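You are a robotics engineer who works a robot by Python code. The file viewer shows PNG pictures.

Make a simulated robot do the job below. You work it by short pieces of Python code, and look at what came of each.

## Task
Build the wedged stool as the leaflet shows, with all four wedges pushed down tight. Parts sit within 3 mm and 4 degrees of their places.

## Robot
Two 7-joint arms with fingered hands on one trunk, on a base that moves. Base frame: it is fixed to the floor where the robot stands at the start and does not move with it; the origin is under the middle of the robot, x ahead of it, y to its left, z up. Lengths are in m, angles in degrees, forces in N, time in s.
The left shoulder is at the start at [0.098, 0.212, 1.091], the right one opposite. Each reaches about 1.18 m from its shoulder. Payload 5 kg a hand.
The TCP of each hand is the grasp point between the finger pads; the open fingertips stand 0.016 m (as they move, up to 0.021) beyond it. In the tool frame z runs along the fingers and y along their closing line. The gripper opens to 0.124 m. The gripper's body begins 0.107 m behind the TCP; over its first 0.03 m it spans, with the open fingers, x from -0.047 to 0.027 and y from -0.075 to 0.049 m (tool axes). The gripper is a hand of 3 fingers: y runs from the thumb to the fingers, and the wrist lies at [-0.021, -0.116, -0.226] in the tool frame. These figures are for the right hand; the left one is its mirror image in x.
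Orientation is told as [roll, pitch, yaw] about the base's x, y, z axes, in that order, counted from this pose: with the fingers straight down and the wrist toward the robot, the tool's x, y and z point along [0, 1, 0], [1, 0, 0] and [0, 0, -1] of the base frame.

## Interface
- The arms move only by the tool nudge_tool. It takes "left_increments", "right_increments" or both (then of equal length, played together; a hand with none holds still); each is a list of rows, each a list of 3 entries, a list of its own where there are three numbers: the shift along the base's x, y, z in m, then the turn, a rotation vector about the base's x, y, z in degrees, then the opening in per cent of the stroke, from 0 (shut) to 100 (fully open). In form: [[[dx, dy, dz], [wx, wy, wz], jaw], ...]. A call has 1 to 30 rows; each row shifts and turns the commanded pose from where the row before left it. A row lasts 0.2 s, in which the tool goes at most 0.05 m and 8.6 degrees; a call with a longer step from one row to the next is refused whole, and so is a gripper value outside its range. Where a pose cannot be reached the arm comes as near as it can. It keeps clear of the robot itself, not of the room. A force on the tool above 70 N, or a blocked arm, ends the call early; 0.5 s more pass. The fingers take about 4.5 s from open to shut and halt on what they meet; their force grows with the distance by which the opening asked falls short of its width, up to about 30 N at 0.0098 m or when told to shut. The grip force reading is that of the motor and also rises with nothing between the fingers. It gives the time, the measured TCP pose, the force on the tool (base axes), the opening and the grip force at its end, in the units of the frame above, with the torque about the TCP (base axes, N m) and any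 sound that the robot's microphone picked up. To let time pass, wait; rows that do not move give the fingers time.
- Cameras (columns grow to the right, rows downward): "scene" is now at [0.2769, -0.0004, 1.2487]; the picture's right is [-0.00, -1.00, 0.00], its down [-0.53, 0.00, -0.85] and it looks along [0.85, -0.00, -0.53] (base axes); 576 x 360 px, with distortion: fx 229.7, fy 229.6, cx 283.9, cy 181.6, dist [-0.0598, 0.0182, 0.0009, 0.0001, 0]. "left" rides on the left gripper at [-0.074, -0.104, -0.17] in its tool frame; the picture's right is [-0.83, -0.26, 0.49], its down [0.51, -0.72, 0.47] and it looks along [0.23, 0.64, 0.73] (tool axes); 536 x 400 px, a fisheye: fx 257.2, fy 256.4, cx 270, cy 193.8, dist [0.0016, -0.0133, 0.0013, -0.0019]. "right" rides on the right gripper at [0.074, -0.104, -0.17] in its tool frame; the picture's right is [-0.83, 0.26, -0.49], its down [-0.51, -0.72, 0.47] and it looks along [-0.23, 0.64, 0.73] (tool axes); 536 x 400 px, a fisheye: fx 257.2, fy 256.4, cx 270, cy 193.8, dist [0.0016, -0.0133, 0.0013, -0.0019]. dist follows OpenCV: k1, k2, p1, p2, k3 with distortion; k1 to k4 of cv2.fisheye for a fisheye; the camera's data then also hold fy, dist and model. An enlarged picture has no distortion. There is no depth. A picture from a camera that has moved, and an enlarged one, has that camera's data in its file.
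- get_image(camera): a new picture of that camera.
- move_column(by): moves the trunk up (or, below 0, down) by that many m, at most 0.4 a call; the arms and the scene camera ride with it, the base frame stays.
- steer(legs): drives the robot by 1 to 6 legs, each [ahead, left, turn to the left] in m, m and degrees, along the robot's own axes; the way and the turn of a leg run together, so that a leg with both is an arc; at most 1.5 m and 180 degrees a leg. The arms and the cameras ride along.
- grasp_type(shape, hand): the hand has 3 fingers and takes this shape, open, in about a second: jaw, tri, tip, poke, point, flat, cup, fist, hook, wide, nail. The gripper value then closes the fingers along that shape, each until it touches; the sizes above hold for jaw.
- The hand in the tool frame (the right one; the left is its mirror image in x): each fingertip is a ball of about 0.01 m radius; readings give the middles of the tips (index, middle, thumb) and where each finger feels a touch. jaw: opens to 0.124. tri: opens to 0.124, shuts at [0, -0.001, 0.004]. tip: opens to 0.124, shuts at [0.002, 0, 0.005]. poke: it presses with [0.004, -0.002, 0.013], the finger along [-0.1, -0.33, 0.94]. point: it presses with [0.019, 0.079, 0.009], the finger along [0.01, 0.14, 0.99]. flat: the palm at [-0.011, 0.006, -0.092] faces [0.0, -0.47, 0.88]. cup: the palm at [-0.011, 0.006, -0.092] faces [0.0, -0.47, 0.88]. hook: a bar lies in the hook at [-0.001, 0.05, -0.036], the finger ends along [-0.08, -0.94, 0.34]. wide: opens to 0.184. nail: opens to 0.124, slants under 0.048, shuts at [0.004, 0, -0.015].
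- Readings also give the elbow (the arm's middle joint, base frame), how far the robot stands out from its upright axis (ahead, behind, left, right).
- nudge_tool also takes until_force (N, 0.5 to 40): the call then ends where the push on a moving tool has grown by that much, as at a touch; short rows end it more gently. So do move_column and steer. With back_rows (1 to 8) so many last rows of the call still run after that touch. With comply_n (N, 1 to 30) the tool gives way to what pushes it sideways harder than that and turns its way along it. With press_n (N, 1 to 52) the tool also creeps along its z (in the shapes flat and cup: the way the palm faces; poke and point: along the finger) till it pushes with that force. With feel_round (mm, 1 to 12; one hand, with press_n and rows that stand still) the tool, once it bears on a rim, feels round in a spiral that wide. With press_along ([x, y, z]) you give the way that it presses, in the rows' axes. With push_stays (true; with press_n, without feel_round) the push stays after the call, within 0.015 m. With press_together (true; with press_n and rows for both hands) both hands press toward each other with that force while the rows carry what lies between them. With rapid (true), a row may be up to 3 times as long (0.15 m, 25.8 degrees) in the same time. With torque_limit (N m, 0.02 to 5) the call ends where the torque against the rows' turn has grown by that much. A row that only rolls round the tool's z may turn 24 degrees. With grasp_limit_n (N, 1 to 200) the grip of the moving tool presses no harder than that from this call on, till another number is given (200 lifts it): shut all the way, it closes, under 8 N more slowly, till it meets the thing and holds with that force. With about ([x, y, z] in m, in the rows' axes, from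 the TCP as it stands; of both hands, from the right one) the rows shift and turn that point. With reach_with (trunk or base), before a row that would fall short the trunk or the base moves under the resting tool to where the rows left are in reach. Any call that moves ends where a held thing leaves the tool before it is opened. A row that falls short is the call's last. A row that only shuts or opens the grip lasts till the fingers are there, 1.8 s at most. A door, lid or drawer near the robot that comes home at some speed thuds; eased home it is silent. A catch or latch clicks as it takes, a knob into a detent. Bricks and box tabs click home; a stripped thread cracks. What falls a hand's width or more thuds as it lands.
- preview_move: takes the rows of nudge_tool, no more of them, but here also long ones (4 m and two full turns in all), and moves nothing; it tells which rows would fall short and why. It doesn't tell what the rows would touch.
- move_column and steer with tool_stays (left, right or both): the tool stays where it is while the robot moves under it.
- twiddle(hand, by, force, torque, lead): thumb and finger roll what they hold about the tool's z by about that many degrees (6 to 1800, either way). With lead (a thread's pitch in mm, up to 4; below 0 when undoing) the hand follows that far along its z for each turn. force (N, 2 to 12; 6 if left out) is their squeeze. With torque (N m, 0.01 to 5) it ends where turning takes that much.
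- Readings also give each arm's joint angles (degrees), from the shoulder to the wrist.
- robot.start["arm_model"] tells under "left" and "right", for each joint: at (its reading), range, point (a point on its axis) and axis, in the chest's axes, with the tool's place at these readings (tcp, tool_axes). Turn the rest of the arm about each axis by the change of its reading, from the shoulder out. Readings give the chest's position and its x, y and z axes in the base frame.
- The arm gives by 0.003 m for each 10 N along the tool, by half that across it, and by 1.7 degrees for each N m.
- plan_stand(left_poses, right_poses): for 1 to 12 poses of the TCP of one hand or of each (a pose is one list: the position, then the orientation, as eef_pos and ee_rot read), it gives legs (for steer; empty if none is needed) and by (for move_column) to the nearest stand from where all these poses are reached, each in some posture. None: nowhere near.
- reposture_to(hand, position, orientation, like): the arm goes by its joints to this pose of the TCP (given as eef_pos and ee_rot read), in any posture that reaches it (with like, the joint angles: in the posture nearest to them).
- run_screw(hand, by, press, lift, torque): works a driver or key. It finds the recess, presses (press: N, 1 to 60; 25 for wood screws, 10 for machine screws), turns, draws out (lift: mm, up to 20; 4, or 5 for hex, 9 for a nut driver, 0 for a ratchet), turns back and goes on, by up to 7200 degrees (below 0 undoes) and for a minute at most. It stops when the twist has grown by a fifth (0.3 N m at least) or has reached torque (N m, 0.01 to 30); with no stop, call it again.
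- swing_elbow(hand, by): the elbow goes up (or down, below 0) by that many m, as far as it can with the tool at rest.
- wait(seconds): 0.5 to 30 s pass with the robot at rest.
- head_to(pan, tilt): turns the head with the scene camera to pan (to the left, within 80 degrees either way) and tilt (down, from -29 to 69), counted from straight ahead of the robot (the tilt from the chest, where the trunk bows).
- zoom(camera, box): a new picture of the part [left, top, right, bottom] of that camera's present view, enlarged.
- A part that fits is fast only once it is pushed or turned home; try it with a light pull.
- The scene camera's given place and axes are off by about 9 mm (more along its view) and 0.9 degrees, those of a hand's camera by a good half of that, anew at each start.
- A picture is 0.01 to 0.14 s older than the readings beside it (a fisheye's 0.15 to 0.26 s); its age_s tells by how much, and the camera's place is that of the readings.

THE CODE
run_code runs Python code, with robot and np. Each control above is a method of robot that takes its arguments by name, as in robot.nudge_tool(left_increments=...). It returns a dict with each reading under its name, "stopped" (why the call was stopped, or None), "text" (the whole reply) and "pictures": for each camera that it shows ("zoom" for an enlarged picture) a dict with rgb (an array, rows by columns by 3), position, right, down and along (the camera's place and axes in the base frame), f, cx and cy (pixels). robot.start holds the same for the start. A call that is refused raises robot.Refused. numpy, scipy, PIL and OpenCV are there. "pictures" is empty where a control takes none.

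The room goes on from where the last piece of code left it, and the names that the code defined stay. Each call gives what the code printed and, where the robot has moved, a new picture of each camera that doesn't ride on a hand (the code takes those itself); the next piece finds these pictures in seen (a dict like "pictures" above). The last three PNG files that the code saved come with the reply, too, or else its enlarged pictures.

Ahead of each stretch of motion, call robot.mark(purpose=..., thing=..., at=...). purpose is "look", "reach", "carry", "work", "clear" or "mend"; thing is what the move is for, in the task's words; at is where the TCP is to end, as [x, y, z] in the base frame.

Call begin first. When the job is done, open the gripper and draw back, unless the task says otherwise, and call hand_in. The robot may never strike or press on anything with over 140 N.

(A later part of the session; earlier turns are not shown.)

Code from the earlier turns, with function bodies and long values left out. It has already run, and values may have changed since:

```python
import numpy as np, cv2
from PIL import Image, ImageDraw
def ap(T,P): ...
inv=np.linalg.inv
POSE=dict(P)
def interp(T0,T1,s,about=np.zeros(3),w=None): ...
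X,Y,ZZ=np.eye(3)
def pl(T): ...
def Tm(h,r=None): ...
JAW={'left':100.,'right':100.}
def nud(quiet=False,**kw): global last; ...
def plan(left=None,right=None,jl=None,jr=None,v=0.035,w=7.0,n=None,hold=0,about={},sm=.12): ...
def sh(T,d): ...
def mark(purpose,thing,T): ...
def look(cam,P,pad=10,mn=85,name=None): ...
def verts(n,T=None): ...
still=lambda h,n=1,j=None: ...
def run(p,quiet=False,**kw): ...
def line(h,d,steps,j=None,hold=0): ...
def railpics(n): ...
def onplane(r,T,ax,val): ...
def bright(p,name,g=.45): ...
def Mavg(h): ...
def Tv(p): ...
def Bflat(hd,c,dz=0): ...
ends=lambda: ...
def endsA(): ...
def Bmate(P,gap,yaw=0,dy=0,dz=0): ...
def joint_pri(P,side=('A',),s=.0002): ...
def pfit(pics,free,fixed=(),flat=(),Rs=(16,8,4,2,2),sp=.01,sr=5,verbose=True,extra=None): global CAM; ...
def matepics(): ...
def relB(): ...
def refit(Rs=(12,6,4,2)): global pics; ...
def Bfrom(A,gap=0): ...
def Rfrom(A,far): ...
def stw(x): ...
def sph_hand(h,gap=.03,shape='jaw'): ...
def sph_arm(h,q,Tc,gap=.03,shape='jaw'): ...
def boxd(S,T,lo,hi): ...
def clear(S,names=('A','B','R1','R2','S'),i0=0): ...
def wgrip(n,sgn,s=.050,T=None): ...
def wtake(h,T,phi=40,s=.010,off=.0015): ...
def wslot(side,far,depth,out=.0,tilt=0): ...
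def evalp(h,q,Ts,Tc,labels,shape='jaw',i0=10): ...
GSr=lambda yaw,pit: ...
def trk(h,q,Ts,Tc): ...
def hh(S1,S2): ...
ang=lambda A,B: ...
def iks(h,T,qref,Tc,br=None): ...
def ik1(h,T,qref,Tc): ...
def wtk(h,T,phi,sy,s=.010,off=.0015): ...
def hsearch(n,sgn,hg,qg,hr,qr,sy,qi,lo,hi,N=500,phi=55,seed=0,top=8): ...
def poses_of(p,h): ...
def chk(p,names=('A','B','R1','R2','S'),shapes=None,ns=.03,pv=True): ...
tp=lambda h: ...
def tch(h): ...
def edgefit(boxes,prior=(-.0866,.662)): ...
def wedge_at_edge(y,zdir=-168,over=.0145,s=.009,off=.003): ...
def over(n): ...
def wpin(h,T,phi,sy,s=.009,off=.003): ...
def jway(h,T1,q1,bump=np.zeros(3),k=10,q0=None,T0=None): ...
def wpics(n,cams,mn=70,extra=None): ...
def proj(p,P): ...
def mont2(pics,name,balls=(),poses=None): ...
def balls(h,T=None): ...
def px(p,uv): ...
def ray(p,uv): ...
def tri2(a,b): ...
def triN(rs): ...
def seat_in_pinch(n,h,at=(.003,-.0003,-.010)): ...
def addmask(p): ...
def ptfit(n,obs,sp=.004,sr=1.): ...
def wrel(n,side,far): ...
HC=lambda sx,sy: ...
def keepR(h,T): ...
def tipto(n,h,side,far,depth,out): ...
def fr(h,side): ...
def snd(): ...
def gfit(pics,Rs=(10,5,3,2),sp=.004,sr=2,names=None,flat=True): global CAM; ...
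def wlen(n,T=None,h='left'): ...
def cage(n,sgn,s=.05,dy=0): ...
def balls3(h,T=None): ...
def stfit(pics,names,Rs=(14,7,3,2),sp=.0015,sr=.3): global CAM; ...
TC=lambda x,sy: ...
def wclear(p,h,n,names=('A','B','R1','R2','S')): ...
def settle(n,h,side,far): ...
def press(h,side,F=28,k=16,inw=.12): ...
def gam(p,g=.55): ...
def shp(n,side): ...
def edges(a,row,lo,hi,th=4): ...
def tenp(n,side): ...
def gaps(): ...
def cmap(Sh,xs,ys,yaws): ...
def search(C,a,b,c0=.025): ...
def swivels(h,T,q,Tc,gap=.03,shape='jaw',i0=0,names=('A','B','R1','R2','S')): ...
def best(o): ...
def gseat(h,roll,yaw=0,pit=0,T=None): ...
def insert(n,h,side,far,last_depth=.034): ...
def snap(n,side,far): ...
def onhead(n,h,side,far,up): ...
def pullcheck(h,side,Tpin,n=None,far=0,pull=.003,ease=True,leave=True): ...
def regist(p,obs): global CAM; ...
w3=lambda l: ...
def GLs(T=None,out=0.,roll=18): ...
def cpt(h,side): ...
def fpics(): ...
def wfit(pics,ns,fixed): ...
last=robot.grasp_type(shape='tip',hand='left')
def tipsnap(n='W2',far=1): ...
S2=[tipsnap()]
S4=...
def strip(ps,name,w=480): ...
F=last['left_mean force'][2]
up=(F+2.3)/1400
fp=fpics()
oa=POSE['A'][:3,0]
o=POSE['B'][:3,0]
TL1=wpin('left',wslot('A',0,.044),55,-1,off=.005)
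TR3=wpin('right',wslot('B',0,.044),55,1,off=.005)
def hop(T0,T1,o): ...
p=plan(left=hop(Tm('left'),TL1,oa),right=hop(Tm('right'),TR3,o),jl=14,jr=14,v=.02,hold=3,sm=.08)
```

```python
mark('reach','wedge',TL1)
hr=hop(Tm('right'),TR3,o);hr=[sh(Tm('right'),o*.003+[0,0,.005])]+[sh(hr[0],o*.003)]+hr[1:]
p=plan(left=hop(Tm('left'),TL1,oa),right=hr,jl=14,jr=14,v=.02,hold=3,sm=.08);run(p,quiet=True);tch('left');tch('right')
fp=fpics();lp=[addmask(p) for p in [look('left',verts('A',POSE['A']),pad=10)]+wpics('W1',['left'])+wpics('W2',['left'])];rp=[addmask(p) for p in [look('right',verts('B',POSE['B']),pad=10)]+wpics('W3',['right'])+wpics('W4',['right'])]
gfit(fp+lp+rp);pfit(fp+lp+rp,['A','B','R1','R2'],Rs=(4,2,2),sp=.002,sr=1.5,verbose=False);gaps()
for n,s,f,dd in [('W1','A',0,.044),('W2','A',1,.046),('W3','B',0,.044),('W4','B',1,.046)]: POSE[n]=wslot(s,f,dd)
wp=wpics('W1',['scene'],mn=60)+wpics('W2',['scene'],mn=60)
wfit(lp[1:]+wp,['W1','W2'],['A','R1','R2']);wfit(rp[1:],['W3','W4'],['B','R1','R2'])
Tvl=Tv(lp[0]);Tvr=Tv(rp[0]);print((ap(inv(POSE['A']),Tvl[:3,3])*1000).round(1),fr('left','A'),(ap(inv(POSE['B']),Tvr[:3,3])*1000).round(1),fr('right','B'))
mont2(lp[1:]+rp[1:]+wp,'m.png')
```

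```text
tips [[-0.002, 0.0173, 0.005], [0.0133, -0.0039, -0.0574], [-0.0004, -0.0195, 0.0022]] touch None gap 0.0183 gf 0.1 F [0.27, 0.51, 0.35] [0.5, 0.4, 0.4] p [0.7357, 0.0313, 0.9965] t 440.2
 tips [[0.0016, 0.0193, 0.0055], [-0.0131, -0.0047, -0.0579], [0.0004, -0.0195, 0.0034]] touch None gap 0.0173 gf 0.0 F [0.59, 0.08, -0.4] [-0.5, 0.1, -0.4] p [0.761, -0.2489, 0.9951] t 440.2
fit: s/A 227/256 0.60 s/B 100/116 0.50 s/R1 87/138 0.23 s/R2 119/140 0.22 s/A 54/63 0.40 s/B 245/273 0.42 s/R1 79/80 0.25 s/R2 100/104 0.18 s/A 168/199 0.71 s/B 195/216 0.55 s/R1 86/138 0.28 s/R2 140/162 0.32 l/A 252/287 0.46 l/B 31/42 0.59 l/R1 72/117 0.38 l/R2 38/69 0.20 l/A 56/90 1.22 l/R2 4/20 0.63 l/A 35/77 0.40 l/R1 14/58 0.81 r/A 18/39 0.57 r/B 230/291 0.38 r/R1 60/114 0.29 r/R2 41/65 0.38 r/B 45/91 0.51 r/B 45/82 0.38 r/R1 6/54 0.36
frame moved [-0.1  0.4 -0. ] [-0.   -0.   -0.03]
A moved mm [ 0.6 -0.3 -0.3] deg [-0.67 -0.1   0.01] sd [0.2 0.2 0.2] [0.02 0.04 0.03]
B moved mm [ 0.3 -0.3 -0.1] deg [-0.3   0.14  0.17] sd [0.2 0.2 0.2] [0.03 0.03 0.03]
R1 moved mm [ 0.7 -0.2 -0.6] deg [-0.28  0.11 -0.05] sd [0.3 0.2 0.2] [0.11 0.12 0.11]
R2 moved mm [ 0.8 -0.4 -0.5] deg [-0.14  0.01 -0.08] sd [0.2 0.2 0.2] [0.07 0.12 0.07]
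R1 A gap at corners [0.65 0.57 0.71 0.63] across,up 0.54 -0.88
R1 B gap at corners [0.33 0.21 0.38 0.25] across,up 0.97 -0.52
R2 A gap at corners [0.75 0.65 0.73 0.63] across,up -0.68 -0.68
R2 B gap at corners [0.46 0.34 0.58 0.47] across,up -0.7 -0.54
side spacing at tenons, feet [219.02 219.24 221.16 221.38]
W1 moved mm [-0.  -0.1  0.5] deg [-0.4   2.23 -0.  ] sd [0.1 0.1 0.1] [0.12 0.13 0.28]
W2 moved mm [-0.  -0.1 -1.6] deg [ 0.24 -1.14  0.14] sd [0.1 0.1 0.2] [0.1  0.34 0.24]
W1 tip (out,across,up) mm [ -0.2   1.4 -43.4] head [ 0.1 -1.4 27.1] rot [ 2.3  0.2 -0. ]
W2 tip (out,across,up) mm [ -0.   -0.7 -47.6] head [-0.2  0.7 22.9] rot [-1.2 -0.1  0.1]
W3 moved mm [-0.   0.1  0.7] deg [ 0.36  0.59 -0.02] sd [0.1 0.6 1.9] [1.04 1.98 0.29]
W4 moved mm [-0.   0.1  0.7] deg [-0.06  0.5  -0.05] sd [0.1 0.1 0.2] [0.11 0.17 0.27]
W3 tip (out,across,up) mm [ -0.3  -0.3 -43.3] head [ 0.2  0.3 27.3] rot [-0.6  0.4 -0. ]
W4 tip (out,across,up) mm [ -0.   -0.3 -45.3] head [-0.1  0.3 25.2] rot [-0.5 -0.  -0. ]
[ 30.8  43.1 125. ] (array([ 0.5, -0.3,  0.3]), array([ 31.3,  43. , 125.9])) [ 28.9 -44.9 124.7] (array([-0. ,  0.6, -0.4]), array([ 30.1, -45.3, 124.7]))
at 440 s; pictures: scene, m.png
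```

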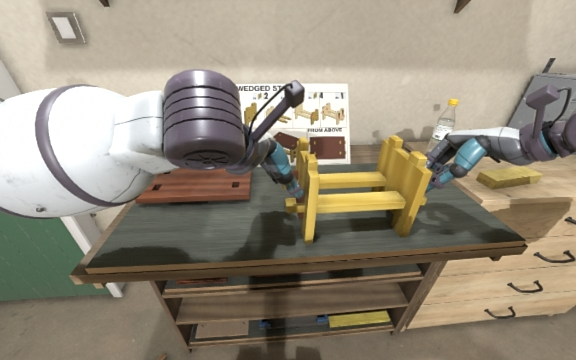

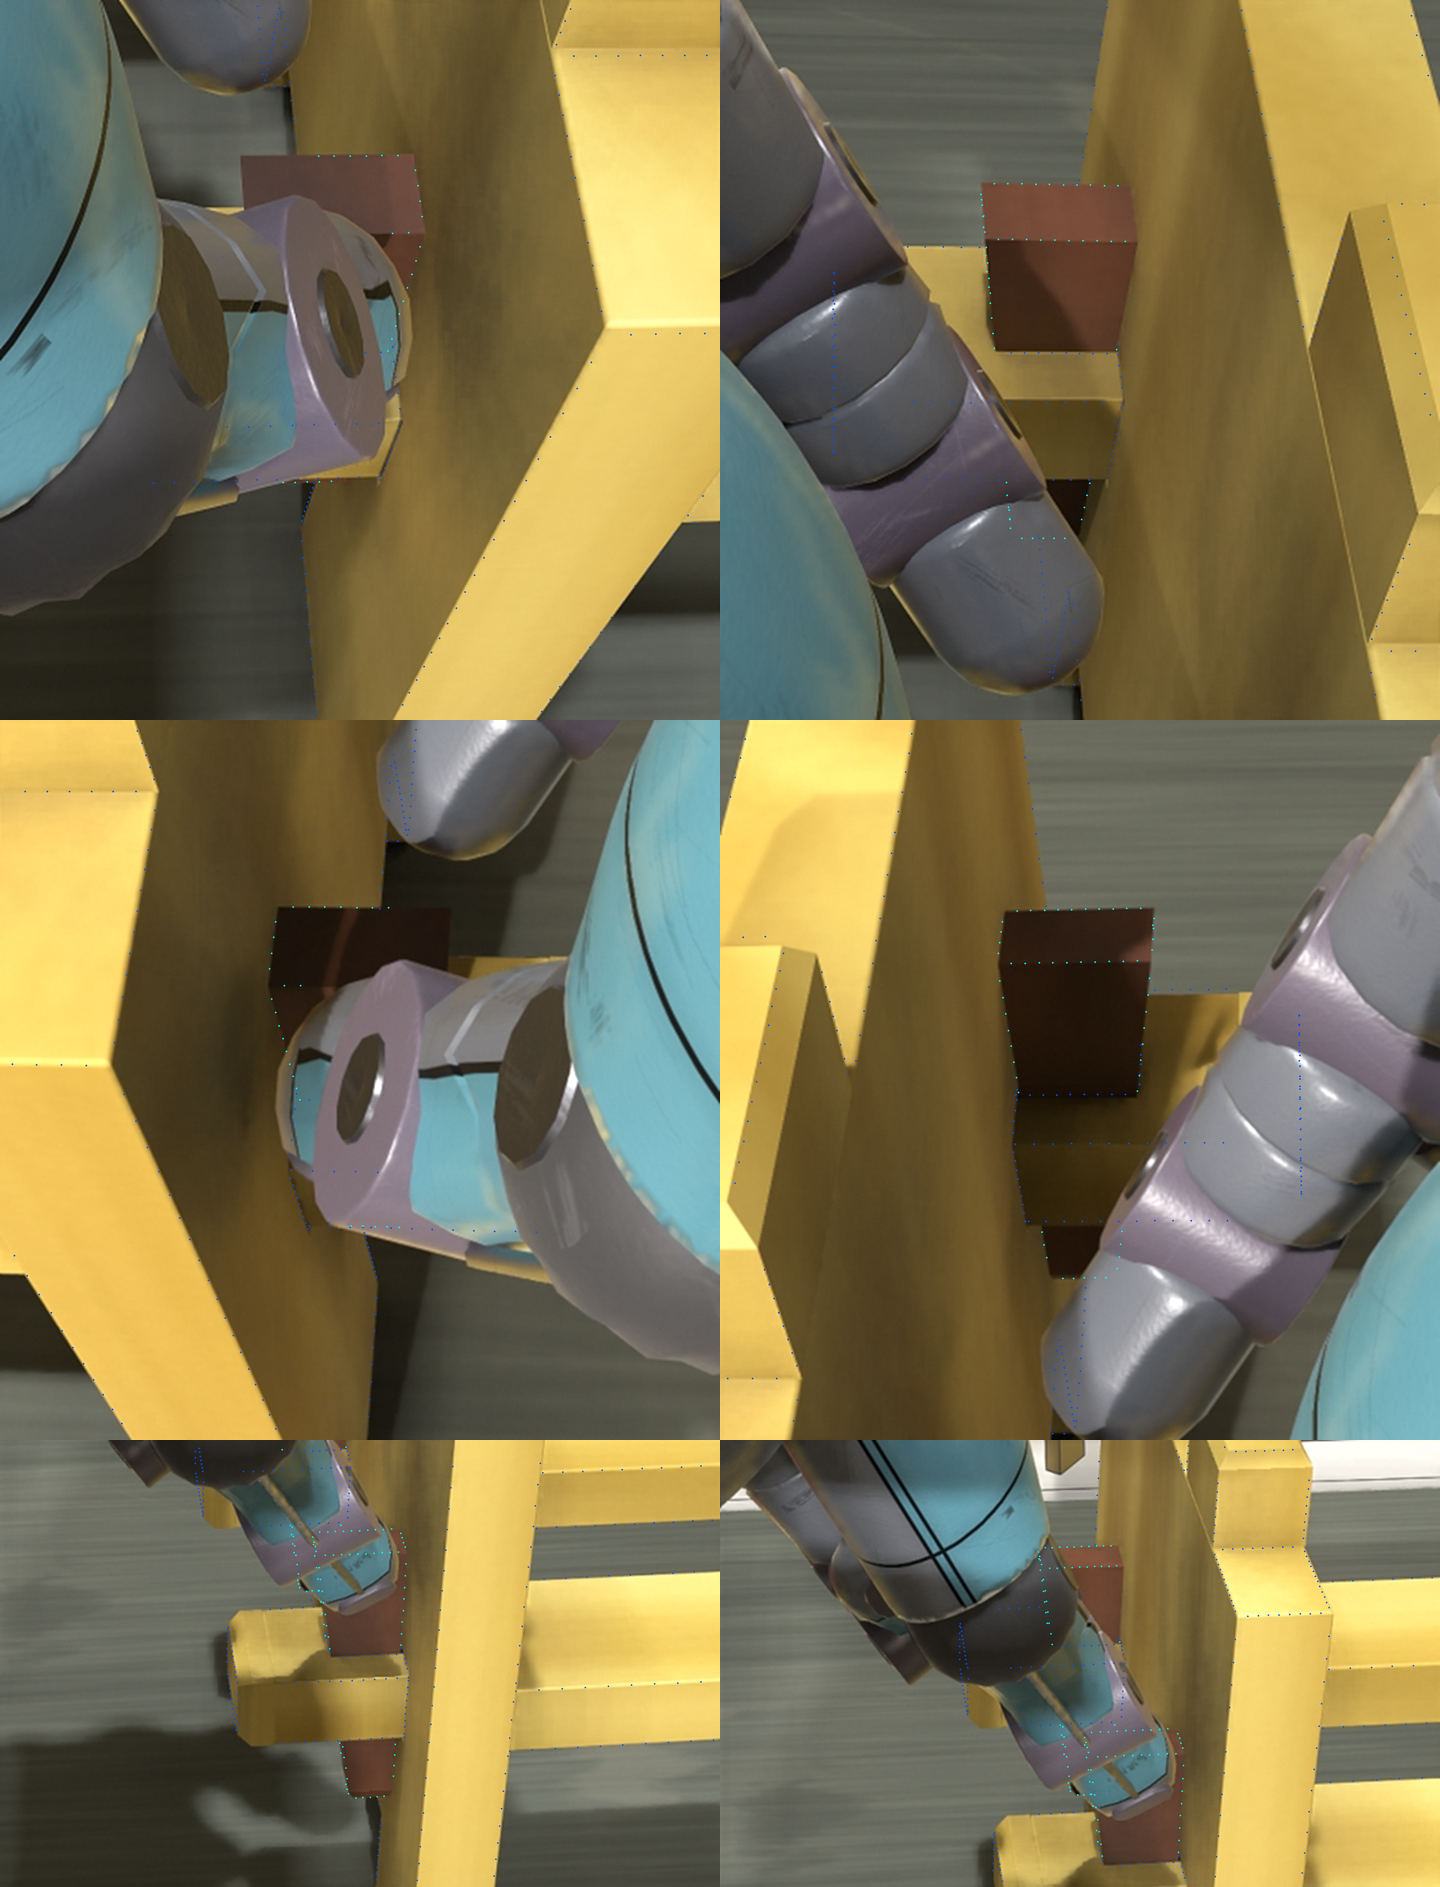

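```python
dA=ap(POSE['A'],[.0278,.0438,.107])-Tvl[:3,3];dB=ap(POSE['B'],[.0278,-.0445,.107])-Tvr[:3,3];La,Lb=np.linalg.norm(dA),np.linalg.norm(dB);mark('work','wedge',sh(Tm('left'),dA))
nud(quiet=True,grasp_limit_n=10,left_increments=line('left',dA,[La*.35,La*.4,La*.25])+still('left',3,0),right_increments=line('right',dB,[Lb*.35,Lb*.4,Lb*.25])+still('right',3,0))
def both(t=''):
    print(t,'L',fr('left','A'),cpt('left','A'),[a[0] for a in last['left_fingertips']][::2],last['left_gripper_force']);print(t,'R',fr('right','B'),cpt('right','B'),[a[0] for a in last['right_fingertips']][::2],last['right_gripper_force']);snd()
both();S1=[tipsnap('W1',0)];S3=wpics('W3',['right'])
nud(quiet=True,left_increments=line('left',ZZ,[.001]*2,hold=5),right_increments=line('right',ZZ,[.001]*2,hold=5));both('pull');S1.append(tipsnap('W1',0));S3+=wpics('W3',['right'])
strip(S1,'s2.png');strip(S3,'s4.png')
```

```text
L (array([-0.9,  0.1, -0. ]), array([ 28.9,  44.1, 107.6])) [array([ 25.1,  39.6, 105.2]), None, array([ 23.8,  48.9, 104.5])] [-0.0034, -0.0004] 9.9
 R (array([-0.4, -0.4,  0.2]), array([ 29.3, -43.7, 106.3])) [array([ 26.7, -38.8, 104.1]), None, array([ 25.5, -48.4, 103.5])] [0.0032, -0.0005] 10.1
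pull L (array([-0.9, -0.1, -0.2]), array([ 29.5,  43.9, 108.2])) [array([ 26.2,  39. , 105. ]), None, array([ 24.3,  48.7, 105.1])] [-0.0034, -0.0004] 10.1
pull R (array([-0.1, -0. , -0.2]), array([ 30.4, -43.7, 108.3])) [array([ 27.8, -38.5, 105.7]), None, array([ 26.2, -48.1, 105.7])] [0.0032, -0.0005] 9.9
at 445 s; pictures: scene, s2.png, s4.png
```

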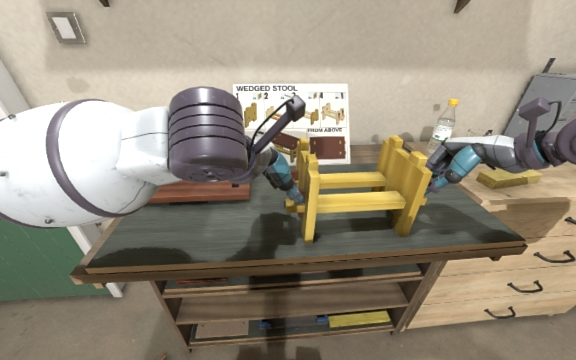

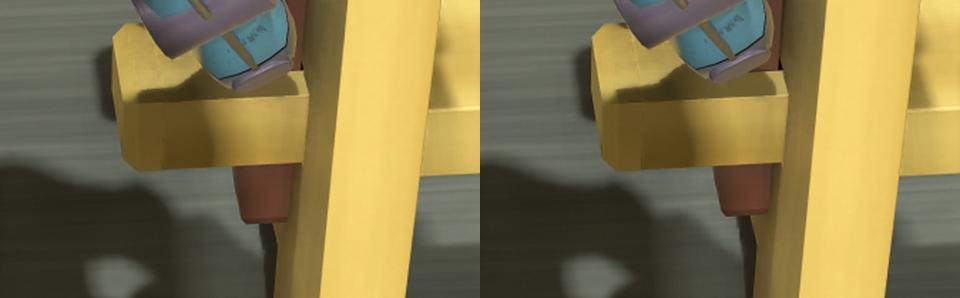

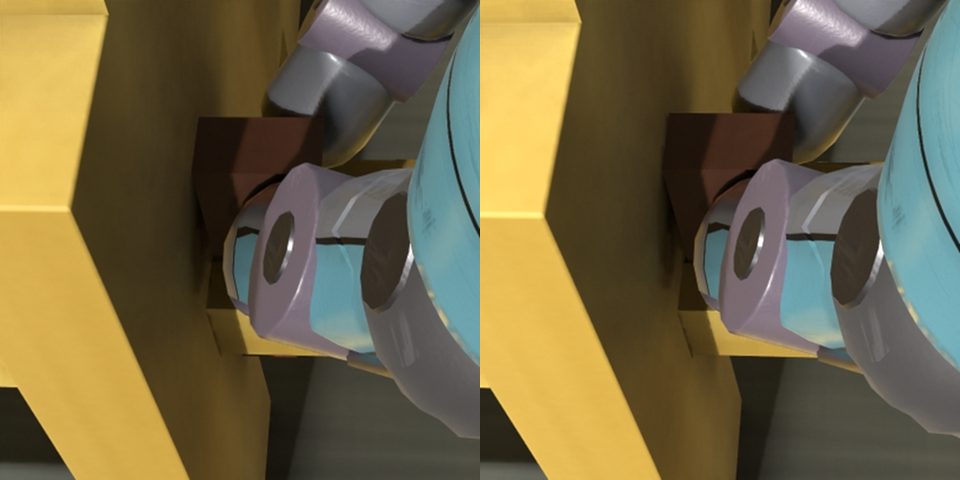

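```python
oa=POSE['A'][:3,0];o=POSE['B'][:3,0]
def two(dl,dr,st,hold=2,**kw): return nud(quiet=True,left_increments=line('left',dl,st,hold=hold),right_increments=line('right',dr,st,hold=hold),**kw)
mark('work','wedge',sh(Tm('left'),[0,0,-.006]))
rr=lambda h:line(h,ZZ,[.004,.006,.004])+line(h,-ZZ,[.005,.008,.004,.002],hold=2)
nud(quiet=True,left_increments=rr('left'),right_increments=rr('right'));both();S1.append(tipsnap('W1',0));S3+=wpics('W3',['right'])
for g,st in ((20,[.002,.004]),(26,[.003,.003]),(30,[.003,.003])):
    two(-ZZ-oa*.04,-ZZ-o*.04,st,grasp_limit_n=g);both(g);S1.append(tipsnap('W1',0));S3+=wpics('W3',['right'])
    if max(abs(last[h+'_fingertips'][0][0]-last[h+'_fingertips'][2][0]) for h in JAW)>.007: break
strip(S1[-4:],'s2.png');strip(S3[-4:],'s4.png')
```

```text
L (array([-0.7, -1.5,  5.8]), array([ 28.2,  45.4, 106.6])) [array([ 25.6,  40.4, 103.9]), None, array([ 23.3,  50.5, 104.4])] [-0.0034, -0.0004] 9.9
 R (array([-0.7,  0.1,  0.7]), array([ 30. , -45.2, 104.6])) [array([ 26.8, -39.2, 102.1]), None, array([ 26.3, -48.4, 101.6])] [0.0032, -0.0005] 9.6
20 L (array([ 0.3, -0.5,  9.2]), array([ 28.7,  46.9, 103.5])) [array([ 21.8,  41.5, 102.4]), None, array([ 23.8,  52.6, 100.5])] [-0.0078, 0.0] 20.0
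20 R (array([-0.3, -0.1,  8. ]), array([ 30.3, -44.3, 102.2])) [array([ 28. , -39. , 100.5]), None, array([ 25.9, -48.7, 100.1])] [0.0024, 0.0001] 20.1
at 448 s; pictures: scene, s2.png, s4.png
```

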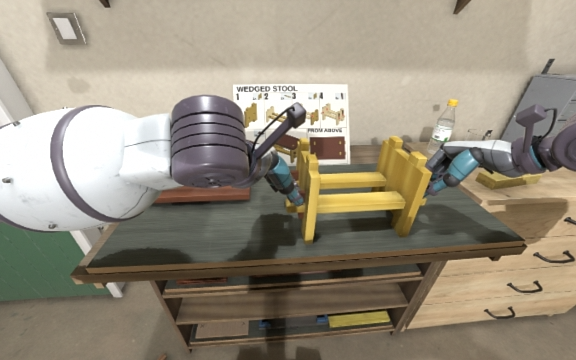

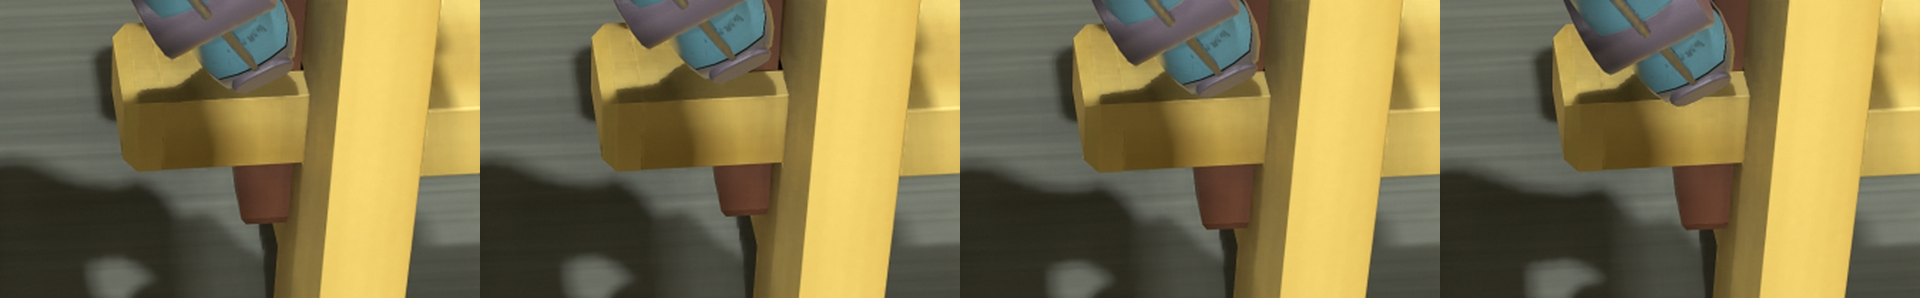

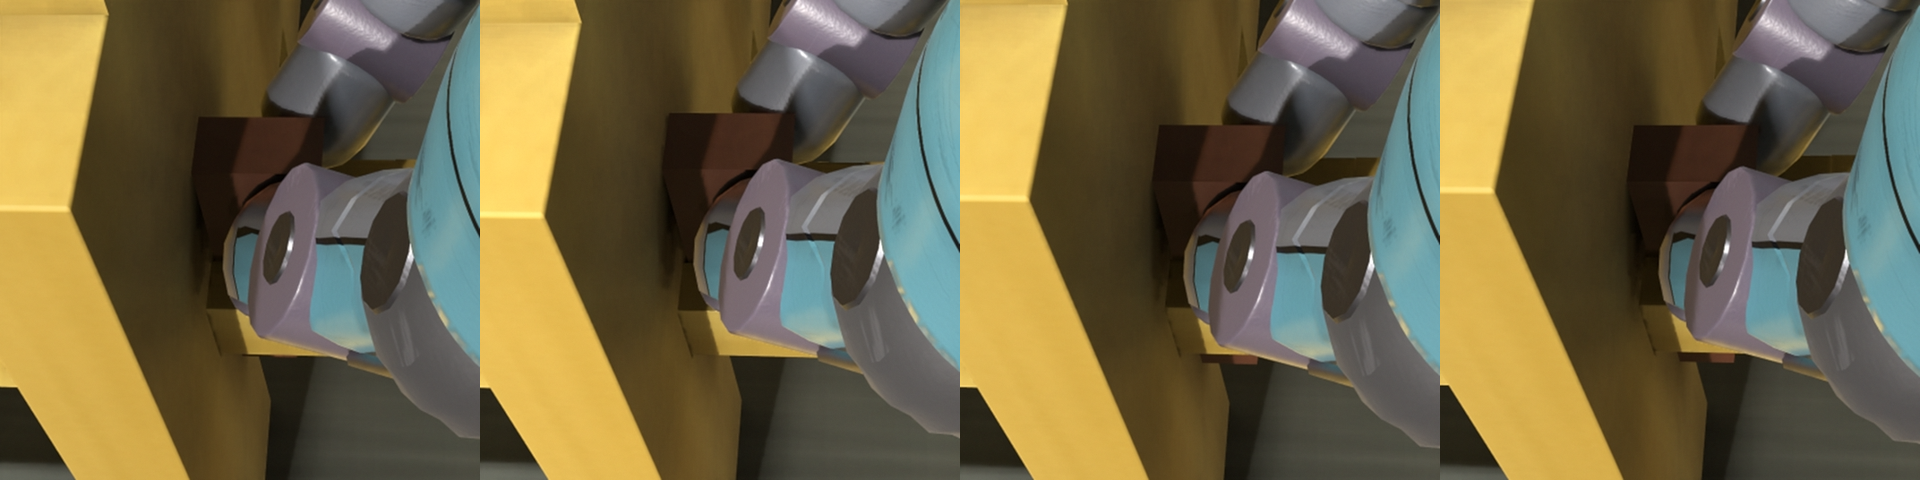

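```python
for g,st in ((26,[.003,.003]),(30,[.003,.004])):
    two(-ZZ-oa*.04,-ZZ-o*.04,st,grasp_limit_n=g);both(g);S1.append(tipsnap('W1',0));S3+=wpics('W3',['right'])
    if max(abs(last[h+'_fingertips'][0][0]-last[h+'_fingertips'][2][0]) for h in JAW)>.013: break
strip(S1[-4:],'s2.png');strip(S3[-4:],'s4.png');strip(wpics('W1',['left'])+wpics('W2',['left'])+wpics('W4',['right']),'m.png')
```

```text
26 L (array([-4.8, -2.4, 21. ]), array([ 28.4,  45.6, 103.2])) [array([23.9, 39.4, 99.5]), None, array([ 24. ,  49.5, 100.5])] [-0.0031, 0.0] 25.4
26 R (array([ 0.6,  1.5, 16.6]), array([ 30.6, -44.3, 101.7])) [array([ 26.8, -35.9,  94.9]), None, array([ 25. , -48.7,  99.5])] [0.004, -0.0003] 25.6
30 L (array([-5. , -2.7, 33.3]), array([ 29.8,  45.5, 100.8])) [array([24.1, 38.3, 97.6]), None, array([24.8, 50. , 97.9])] [-0.0047, -0.0011] 30.2
30 R (array([-0.6,  4.1, 28.8]), array([ 30.6, -44.8, 101.4])) [array([ 27.5, -35.4,  93.6]), None, array([ 26.4, -48.8,  99.4])] [0.004, 0.0003] 29.6
at 450 s; pictures: scene, s2.png, s4.png, m.png
```

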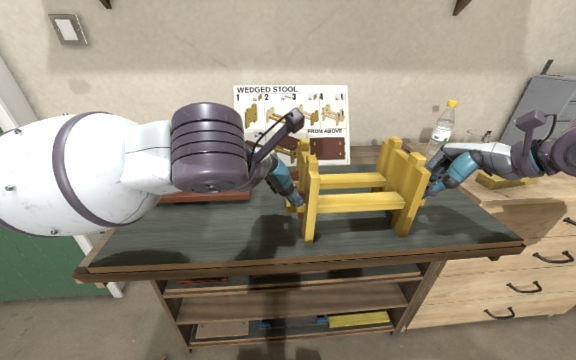

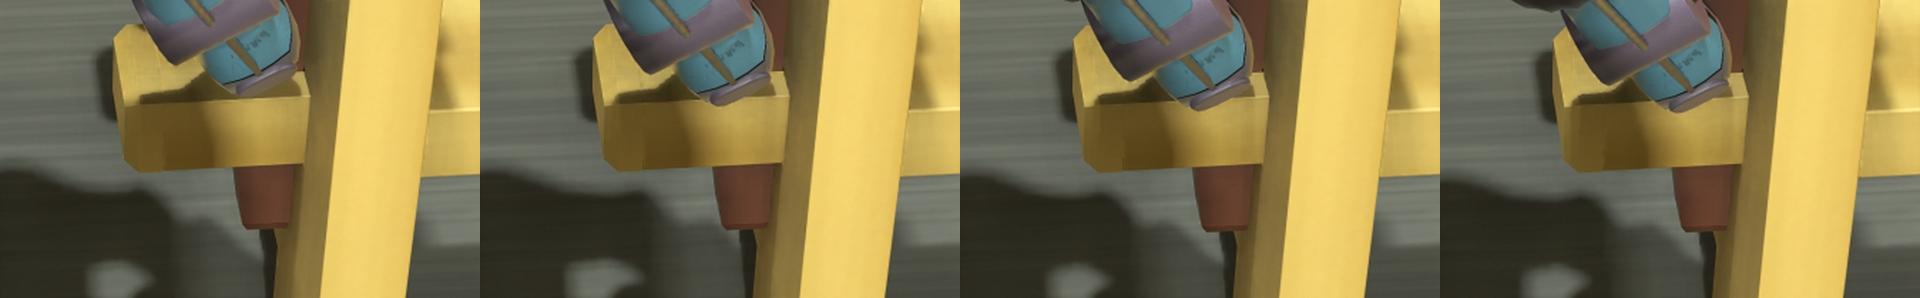

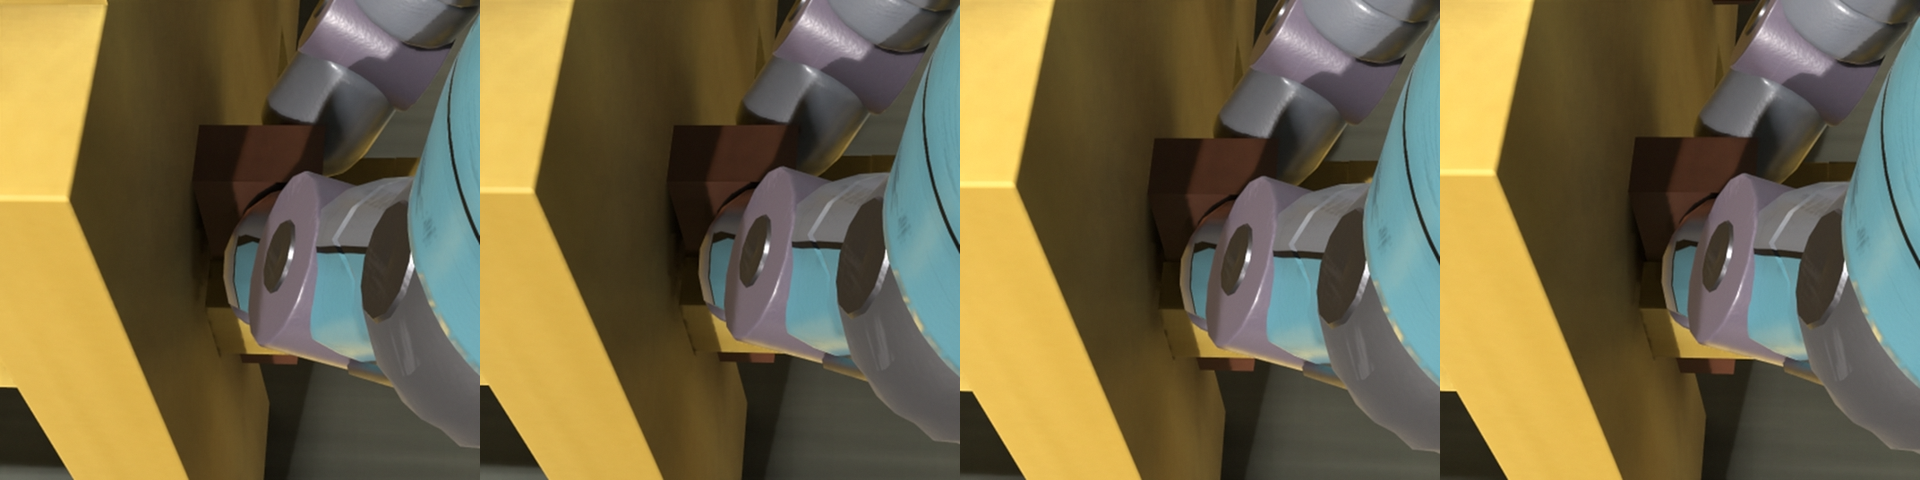

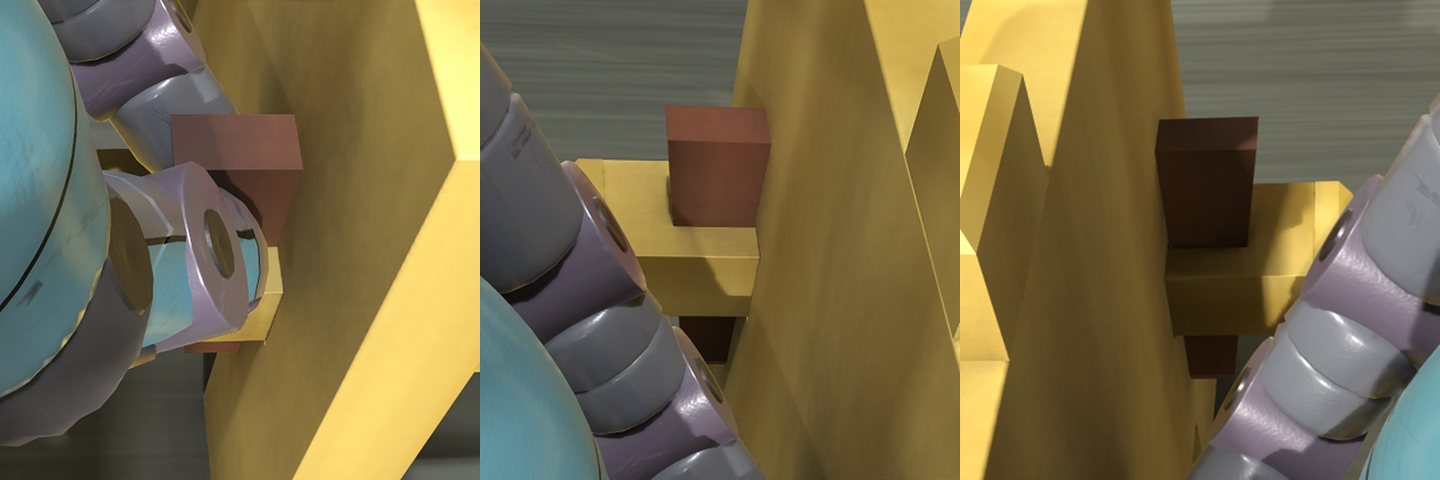

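```python
def allw(name='m.png',ns=('W1','W2','W3','W4'),d0=None,sc=True):
    global lp,rp,fp
    fp=fpics();lp=[addmask(p) for p in [look('left',verts('A',POSE['A']),pad=10)]+wpics('W1',['left'])]+wpics('W2',['left']);rp=[addmask(p) for p in [look('right',verts('B',POSE['B']),pad=10)]+wpics('W3',['right'])]+wpics('W4',['right'])
    import io,contextlib
    with contextlib.redirect_stdout(io.StringIO()) as f:
        gfit(fp+lp+rp);pfit(fp+lp+rp,['A','B','R1','R2'],Rs=(4,2,2),sp=.002,sr=1.5,verbose=False)
    print([l for l in f.getvalue().split('\n') if l.startswith('frame')]);gaps()
    for n,s,f in [('W1','A',0),('W2','A',1),('W3','B',0),('W4','B',1)]: POSE[n]=wslot(s,f,.0465)
    wp=wpics('W1',['scene'],mn=60)
    with contextlib.redirect_stdout(io.StringIO()) as f:
        wfit(lp[1:]+wp,['W1','W2'],['A','R1','R2']);wfit(rp[1:],['W3','W4'],['B','R1','R2'])
    print('\n'.join(l for l in f.getvalue().split('\n') if 'tip' in l))
    if name: mont2(lp[1:]+rp[1:],name)
allw()
```

```text
['frame moved [-0.4 -1.6 -0. ] [ 0.    0.   -0.02]']
R1 A gap at corners [0.44 0.14 0.32 0.03] across,up 1.01 -1.12
R1 B gap at corners [0.51 0.52 0.68 0.69] across,up 0.45 -0.04
R2 A gap at corners [0.74 0.55 0.83 0.63] across,up -0.18 -0.43
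R2 B gap at corners [0.31 0.23 0.28 0.2 ] across,up -0.6 -0.68
side spacing at tenons, feet [218.5  218.61 221.35 221.46]
W1 tip (out,across,up) mm [ -0.1  -0.7 -45.6] head [-0.5  0.7 24.9] rot [-1.1 -0.3 -0.1]
W2 tip (out,across,up) mm [ -0.5  -1.3 -46.6] head [-0.3  1.3 23.9] rot [-2.1  0.2 -0.1]
W3 tip (out,across,up) mm [ -0.    0.  -46.5] head [-0. -0. 24.] rot [ 0. -0. -0.]
W4 tip (out,across,up) mm [  0.1  -0.3 -44.7] head [ 0.   0.3 25.8] rot [-0.5 -0.  -0.1]
at 450 s; pictures: m.png
```

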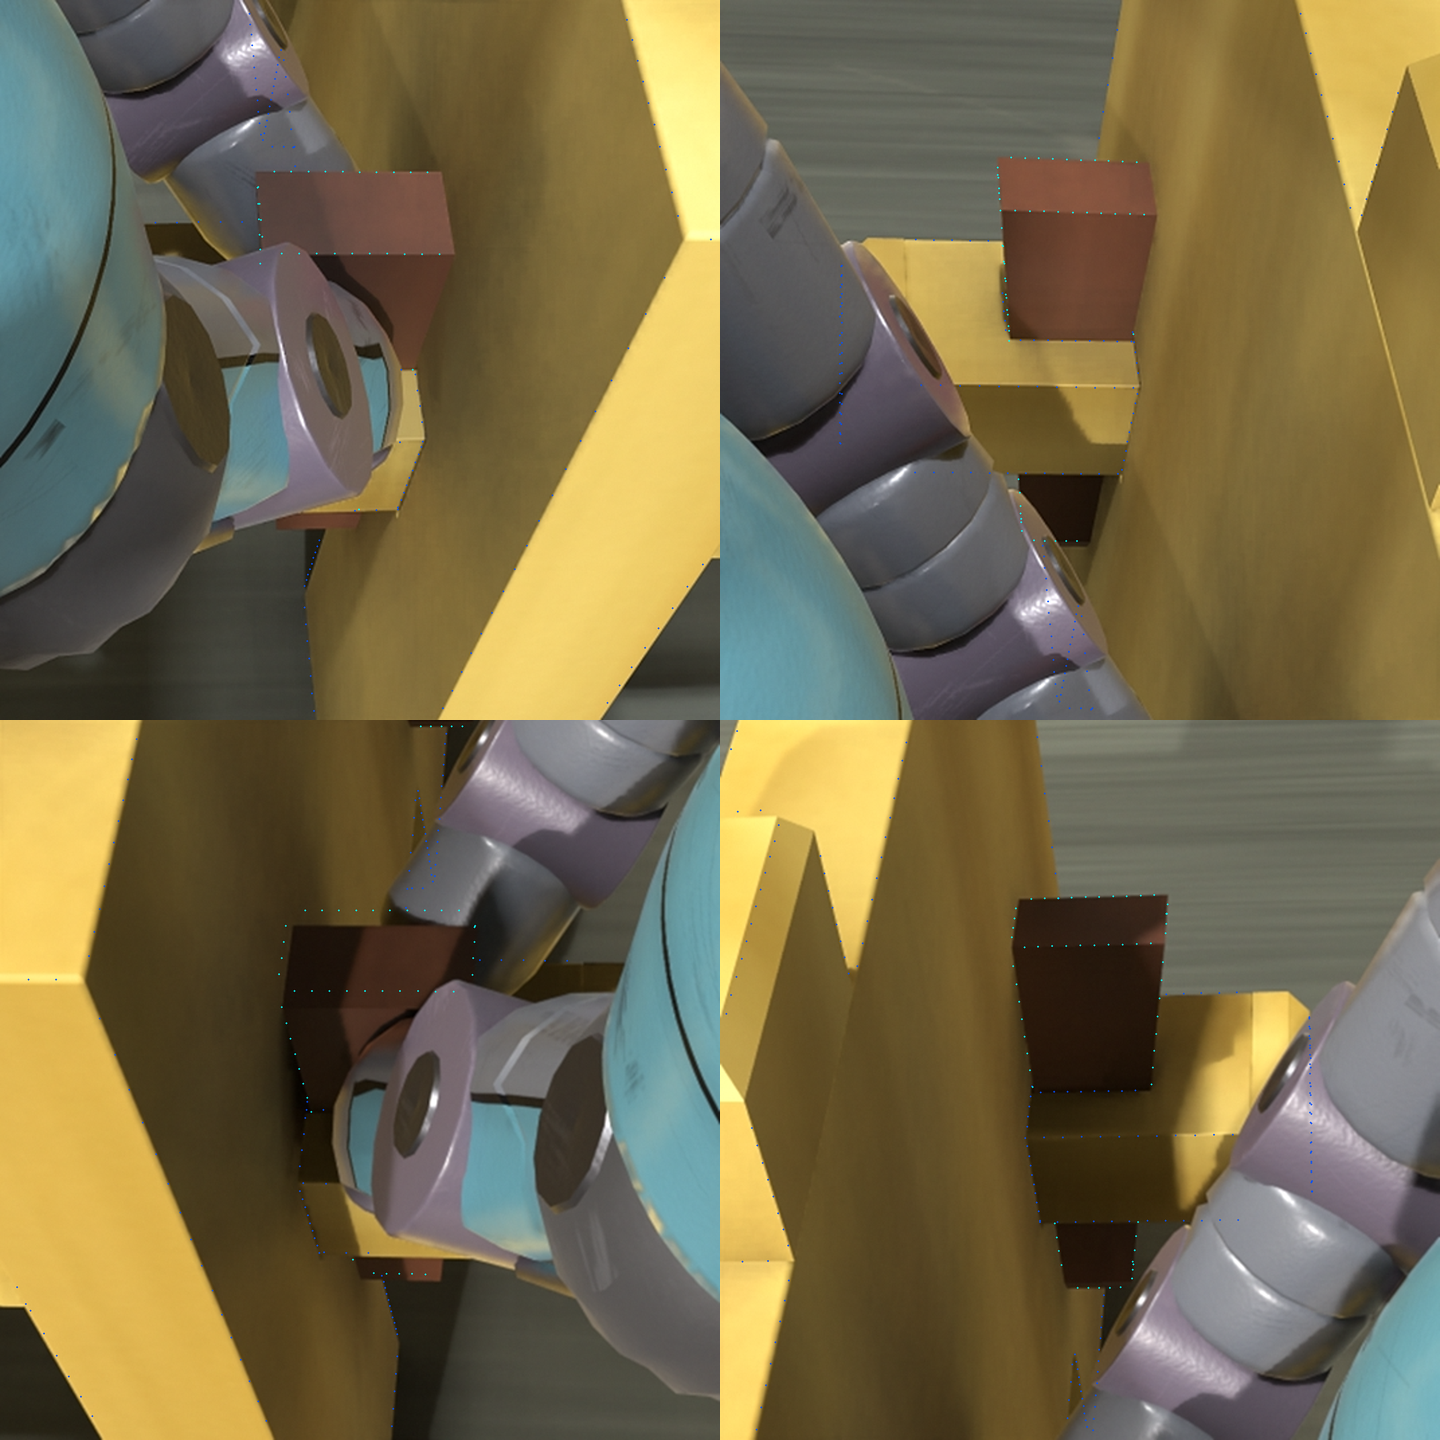

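```python
def ease(target,frac=1.,g=None,hold=3,k=(3000,3000,1600)):
    out={}
    for h,s in(('left','A'),('right','B')):
        F=np.array(last[h+'_mean force']);d=(F-[0,0,target])/np.array(k)*frac;L=np.linalg.norm(d)
        out[h+'_increments']=line(h,d,[L*.3,L*.4,L*.3] if L>.004 else [L*.5,L*.5,0],hold=hold)
    nud(quiet=True,**out,**({'grasp_limit_n':g} if g else {}))
two(ZZ+oa*.0,ZZ+o*.04,[.004,.007,.005],grasp_limit_n=14);both();S1.append(tipsnap('W1',0));S3+=wpics('W3',['right'])
ease(-1.7,g=10);both('pull');S1.append(tipsnap('W1',0));S3+=wpics('W3',['right'])
strip(S1[-3:],'s2.png');strip(S3[-3:],'s4.png')
```

```text
L (array([-2.9, -0.6,  3.9]), array([ 28.5,  45.7, 102. ])) [array([25.2, 40.9, 99.1]), None, array([25.1, 50.7, 99.1])] [-0.0028, 0.0007] 13.7
 R (array([-0.2, -0. ,  1.8]), array([ 29.7, -44.9, 102.1])) [array([ 26.5, -39. ,  98.1]), None, array([ 25.1, -50.6, 100.2])] [0.0032, -0.0001] 14.1
pull L (array([-0.1,  0.2, -1.9]), array([ 28. ,  45.1, 103.6])) [array([ 24.3,  40.2, 100.1]), None, array([25.3, 49. , 99.9])] [-0.0028, 0.0007] 10.1
pull R (array([-0.1,  0.2, -0.4]), array([ 28.8, -44.9, 103. ])) [array([ 25.9, -38.6, 101.3]), None, array([ 24.3, -49.5, 100.5])] [0.0036, -0.0001] 9.5
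at 453 s; pictures: scene, s2.png, s4.png
```

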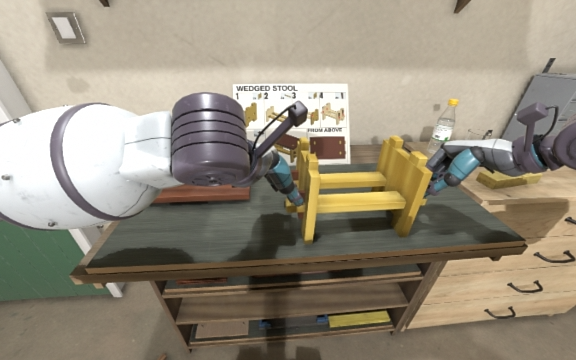

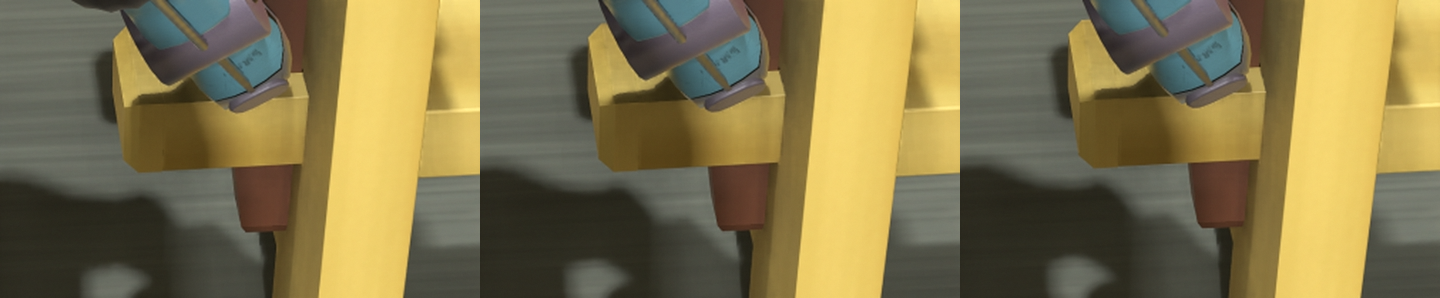

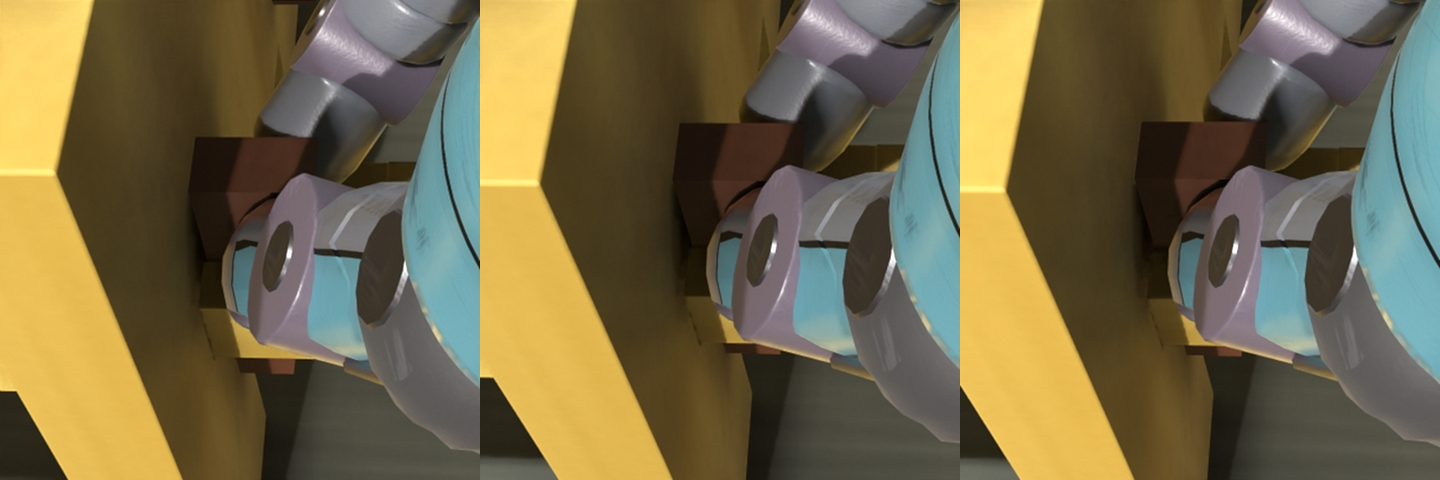

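```python
nud(quiet=True,left_increments=line('left',-ZZ,[.0004,.0004],hold=5),right_increments=line('right',ZZ,[.0007,.0007],hold=5));both('pull');S3+=wpics('W3',['right']);strip(S3[-3:],'s4.png',640)
```

```text
pull L (array([ 0.5,  0.5, -2.1]), array([ 28. ,  45. , 103.2])) [array([ 24. ,  39.5, 100.4]), None, array([24.5, 49.1, 99.7])] [-0.0028, 0.0007] 10.2
pull R (array([ 0.3, -0.4, -0.1]), array([ 29.1, -44.6, 104.3])) [array([ 25.5, -38.9, 102. ]), None, array([ 26. , -49. , 101.2])] [0.0036, -0.0001] 10.2
at 454 s; pictures: scene, s4.png
```

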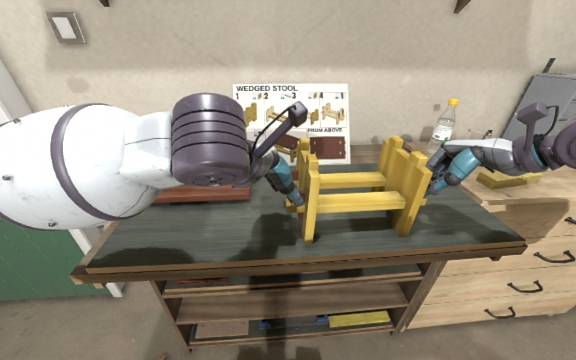

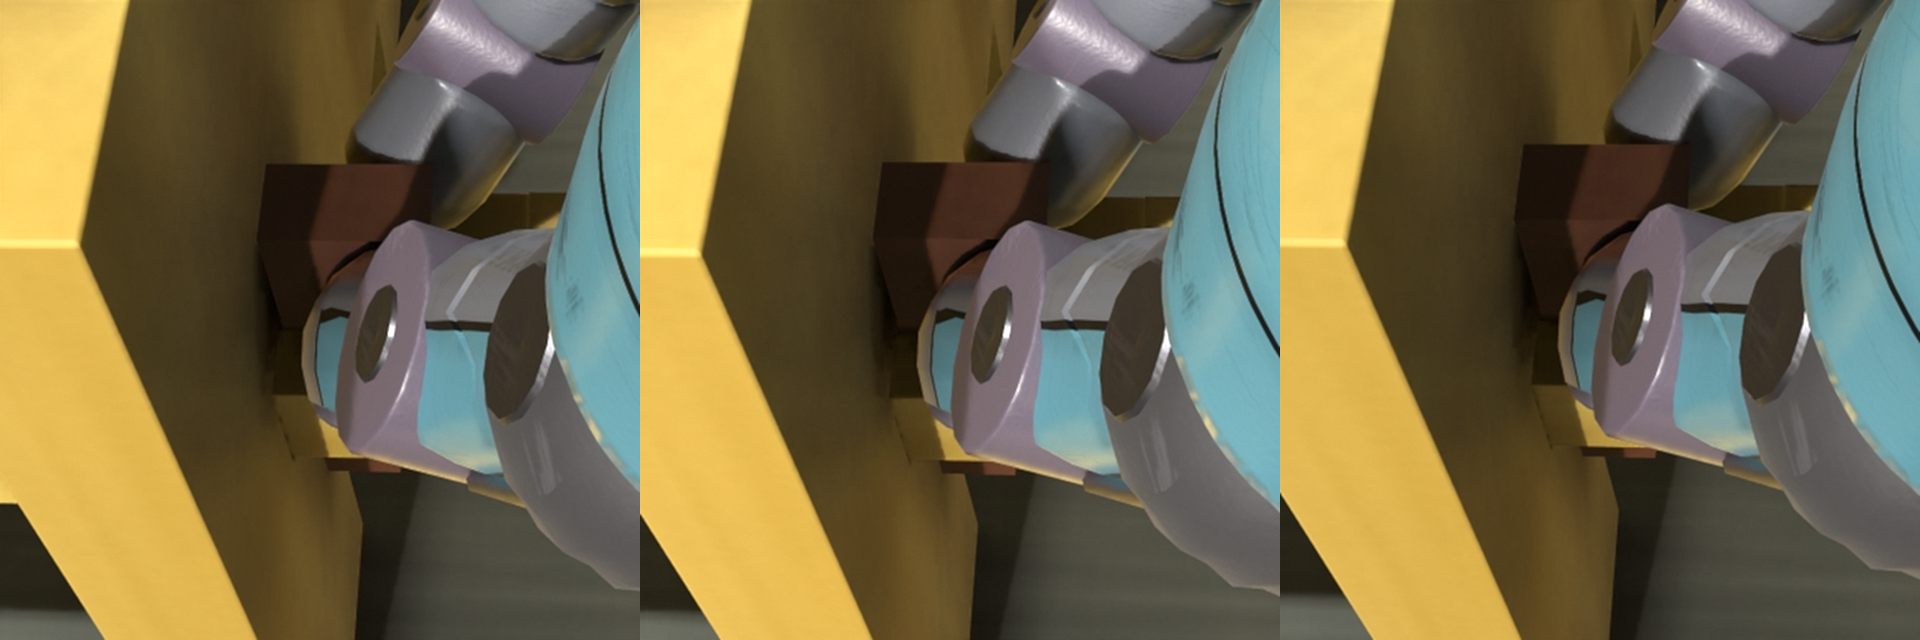

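```python
mark('work','wedge',sh(Tm('right'),[0,0,-.002]))
nud(quiet=True,grasp_limit_n=10,left_increments=line('left',-ZZ,[.0012])+still('left',4),right_increments=still('right',1,11)+line('right',ZZ-o*.6,[.002],11)+still('right',3,0));both();S3+=wpics('W3',['right'])
nud(quiet=True,right_increments=line('right',ZZ,[.004,.008,.004])+line('right',-ZZ,[.005,.008,.003,.002],hold=2));print(fr('right','B'),cpt('right','B'));S3+=wpics('W3',['right'])
strip(S3[-3:],'s4.png',480)
```

```text
L (array([ 1.2,  1. , -1.1]), array([ 27.6,  42.8, 103.1])) [array([ 23.5,  38.6, 100.2]), None, array([24.5, 48.8, 99.8])] [-0.0028, 0.0006] 9.9
 R (array([ 0.3, -0.1, -0.3]), array([ 29. , -44.6, 106.4])) [array([ 25.6, -38.7, 103.1]), None, array([ 24.4, -48.8, 104.9])] [0.0036, -0.0001] 10.6
(array([-0.1, -0.6,  0.4]), array([ 26.9, -45.2, 104.3])) [array([ 24.3, -38.9, 101.9]), None, array([ 22.6, -50. , 101.9])]
at 458 s; pictures: scene, s4.png
```

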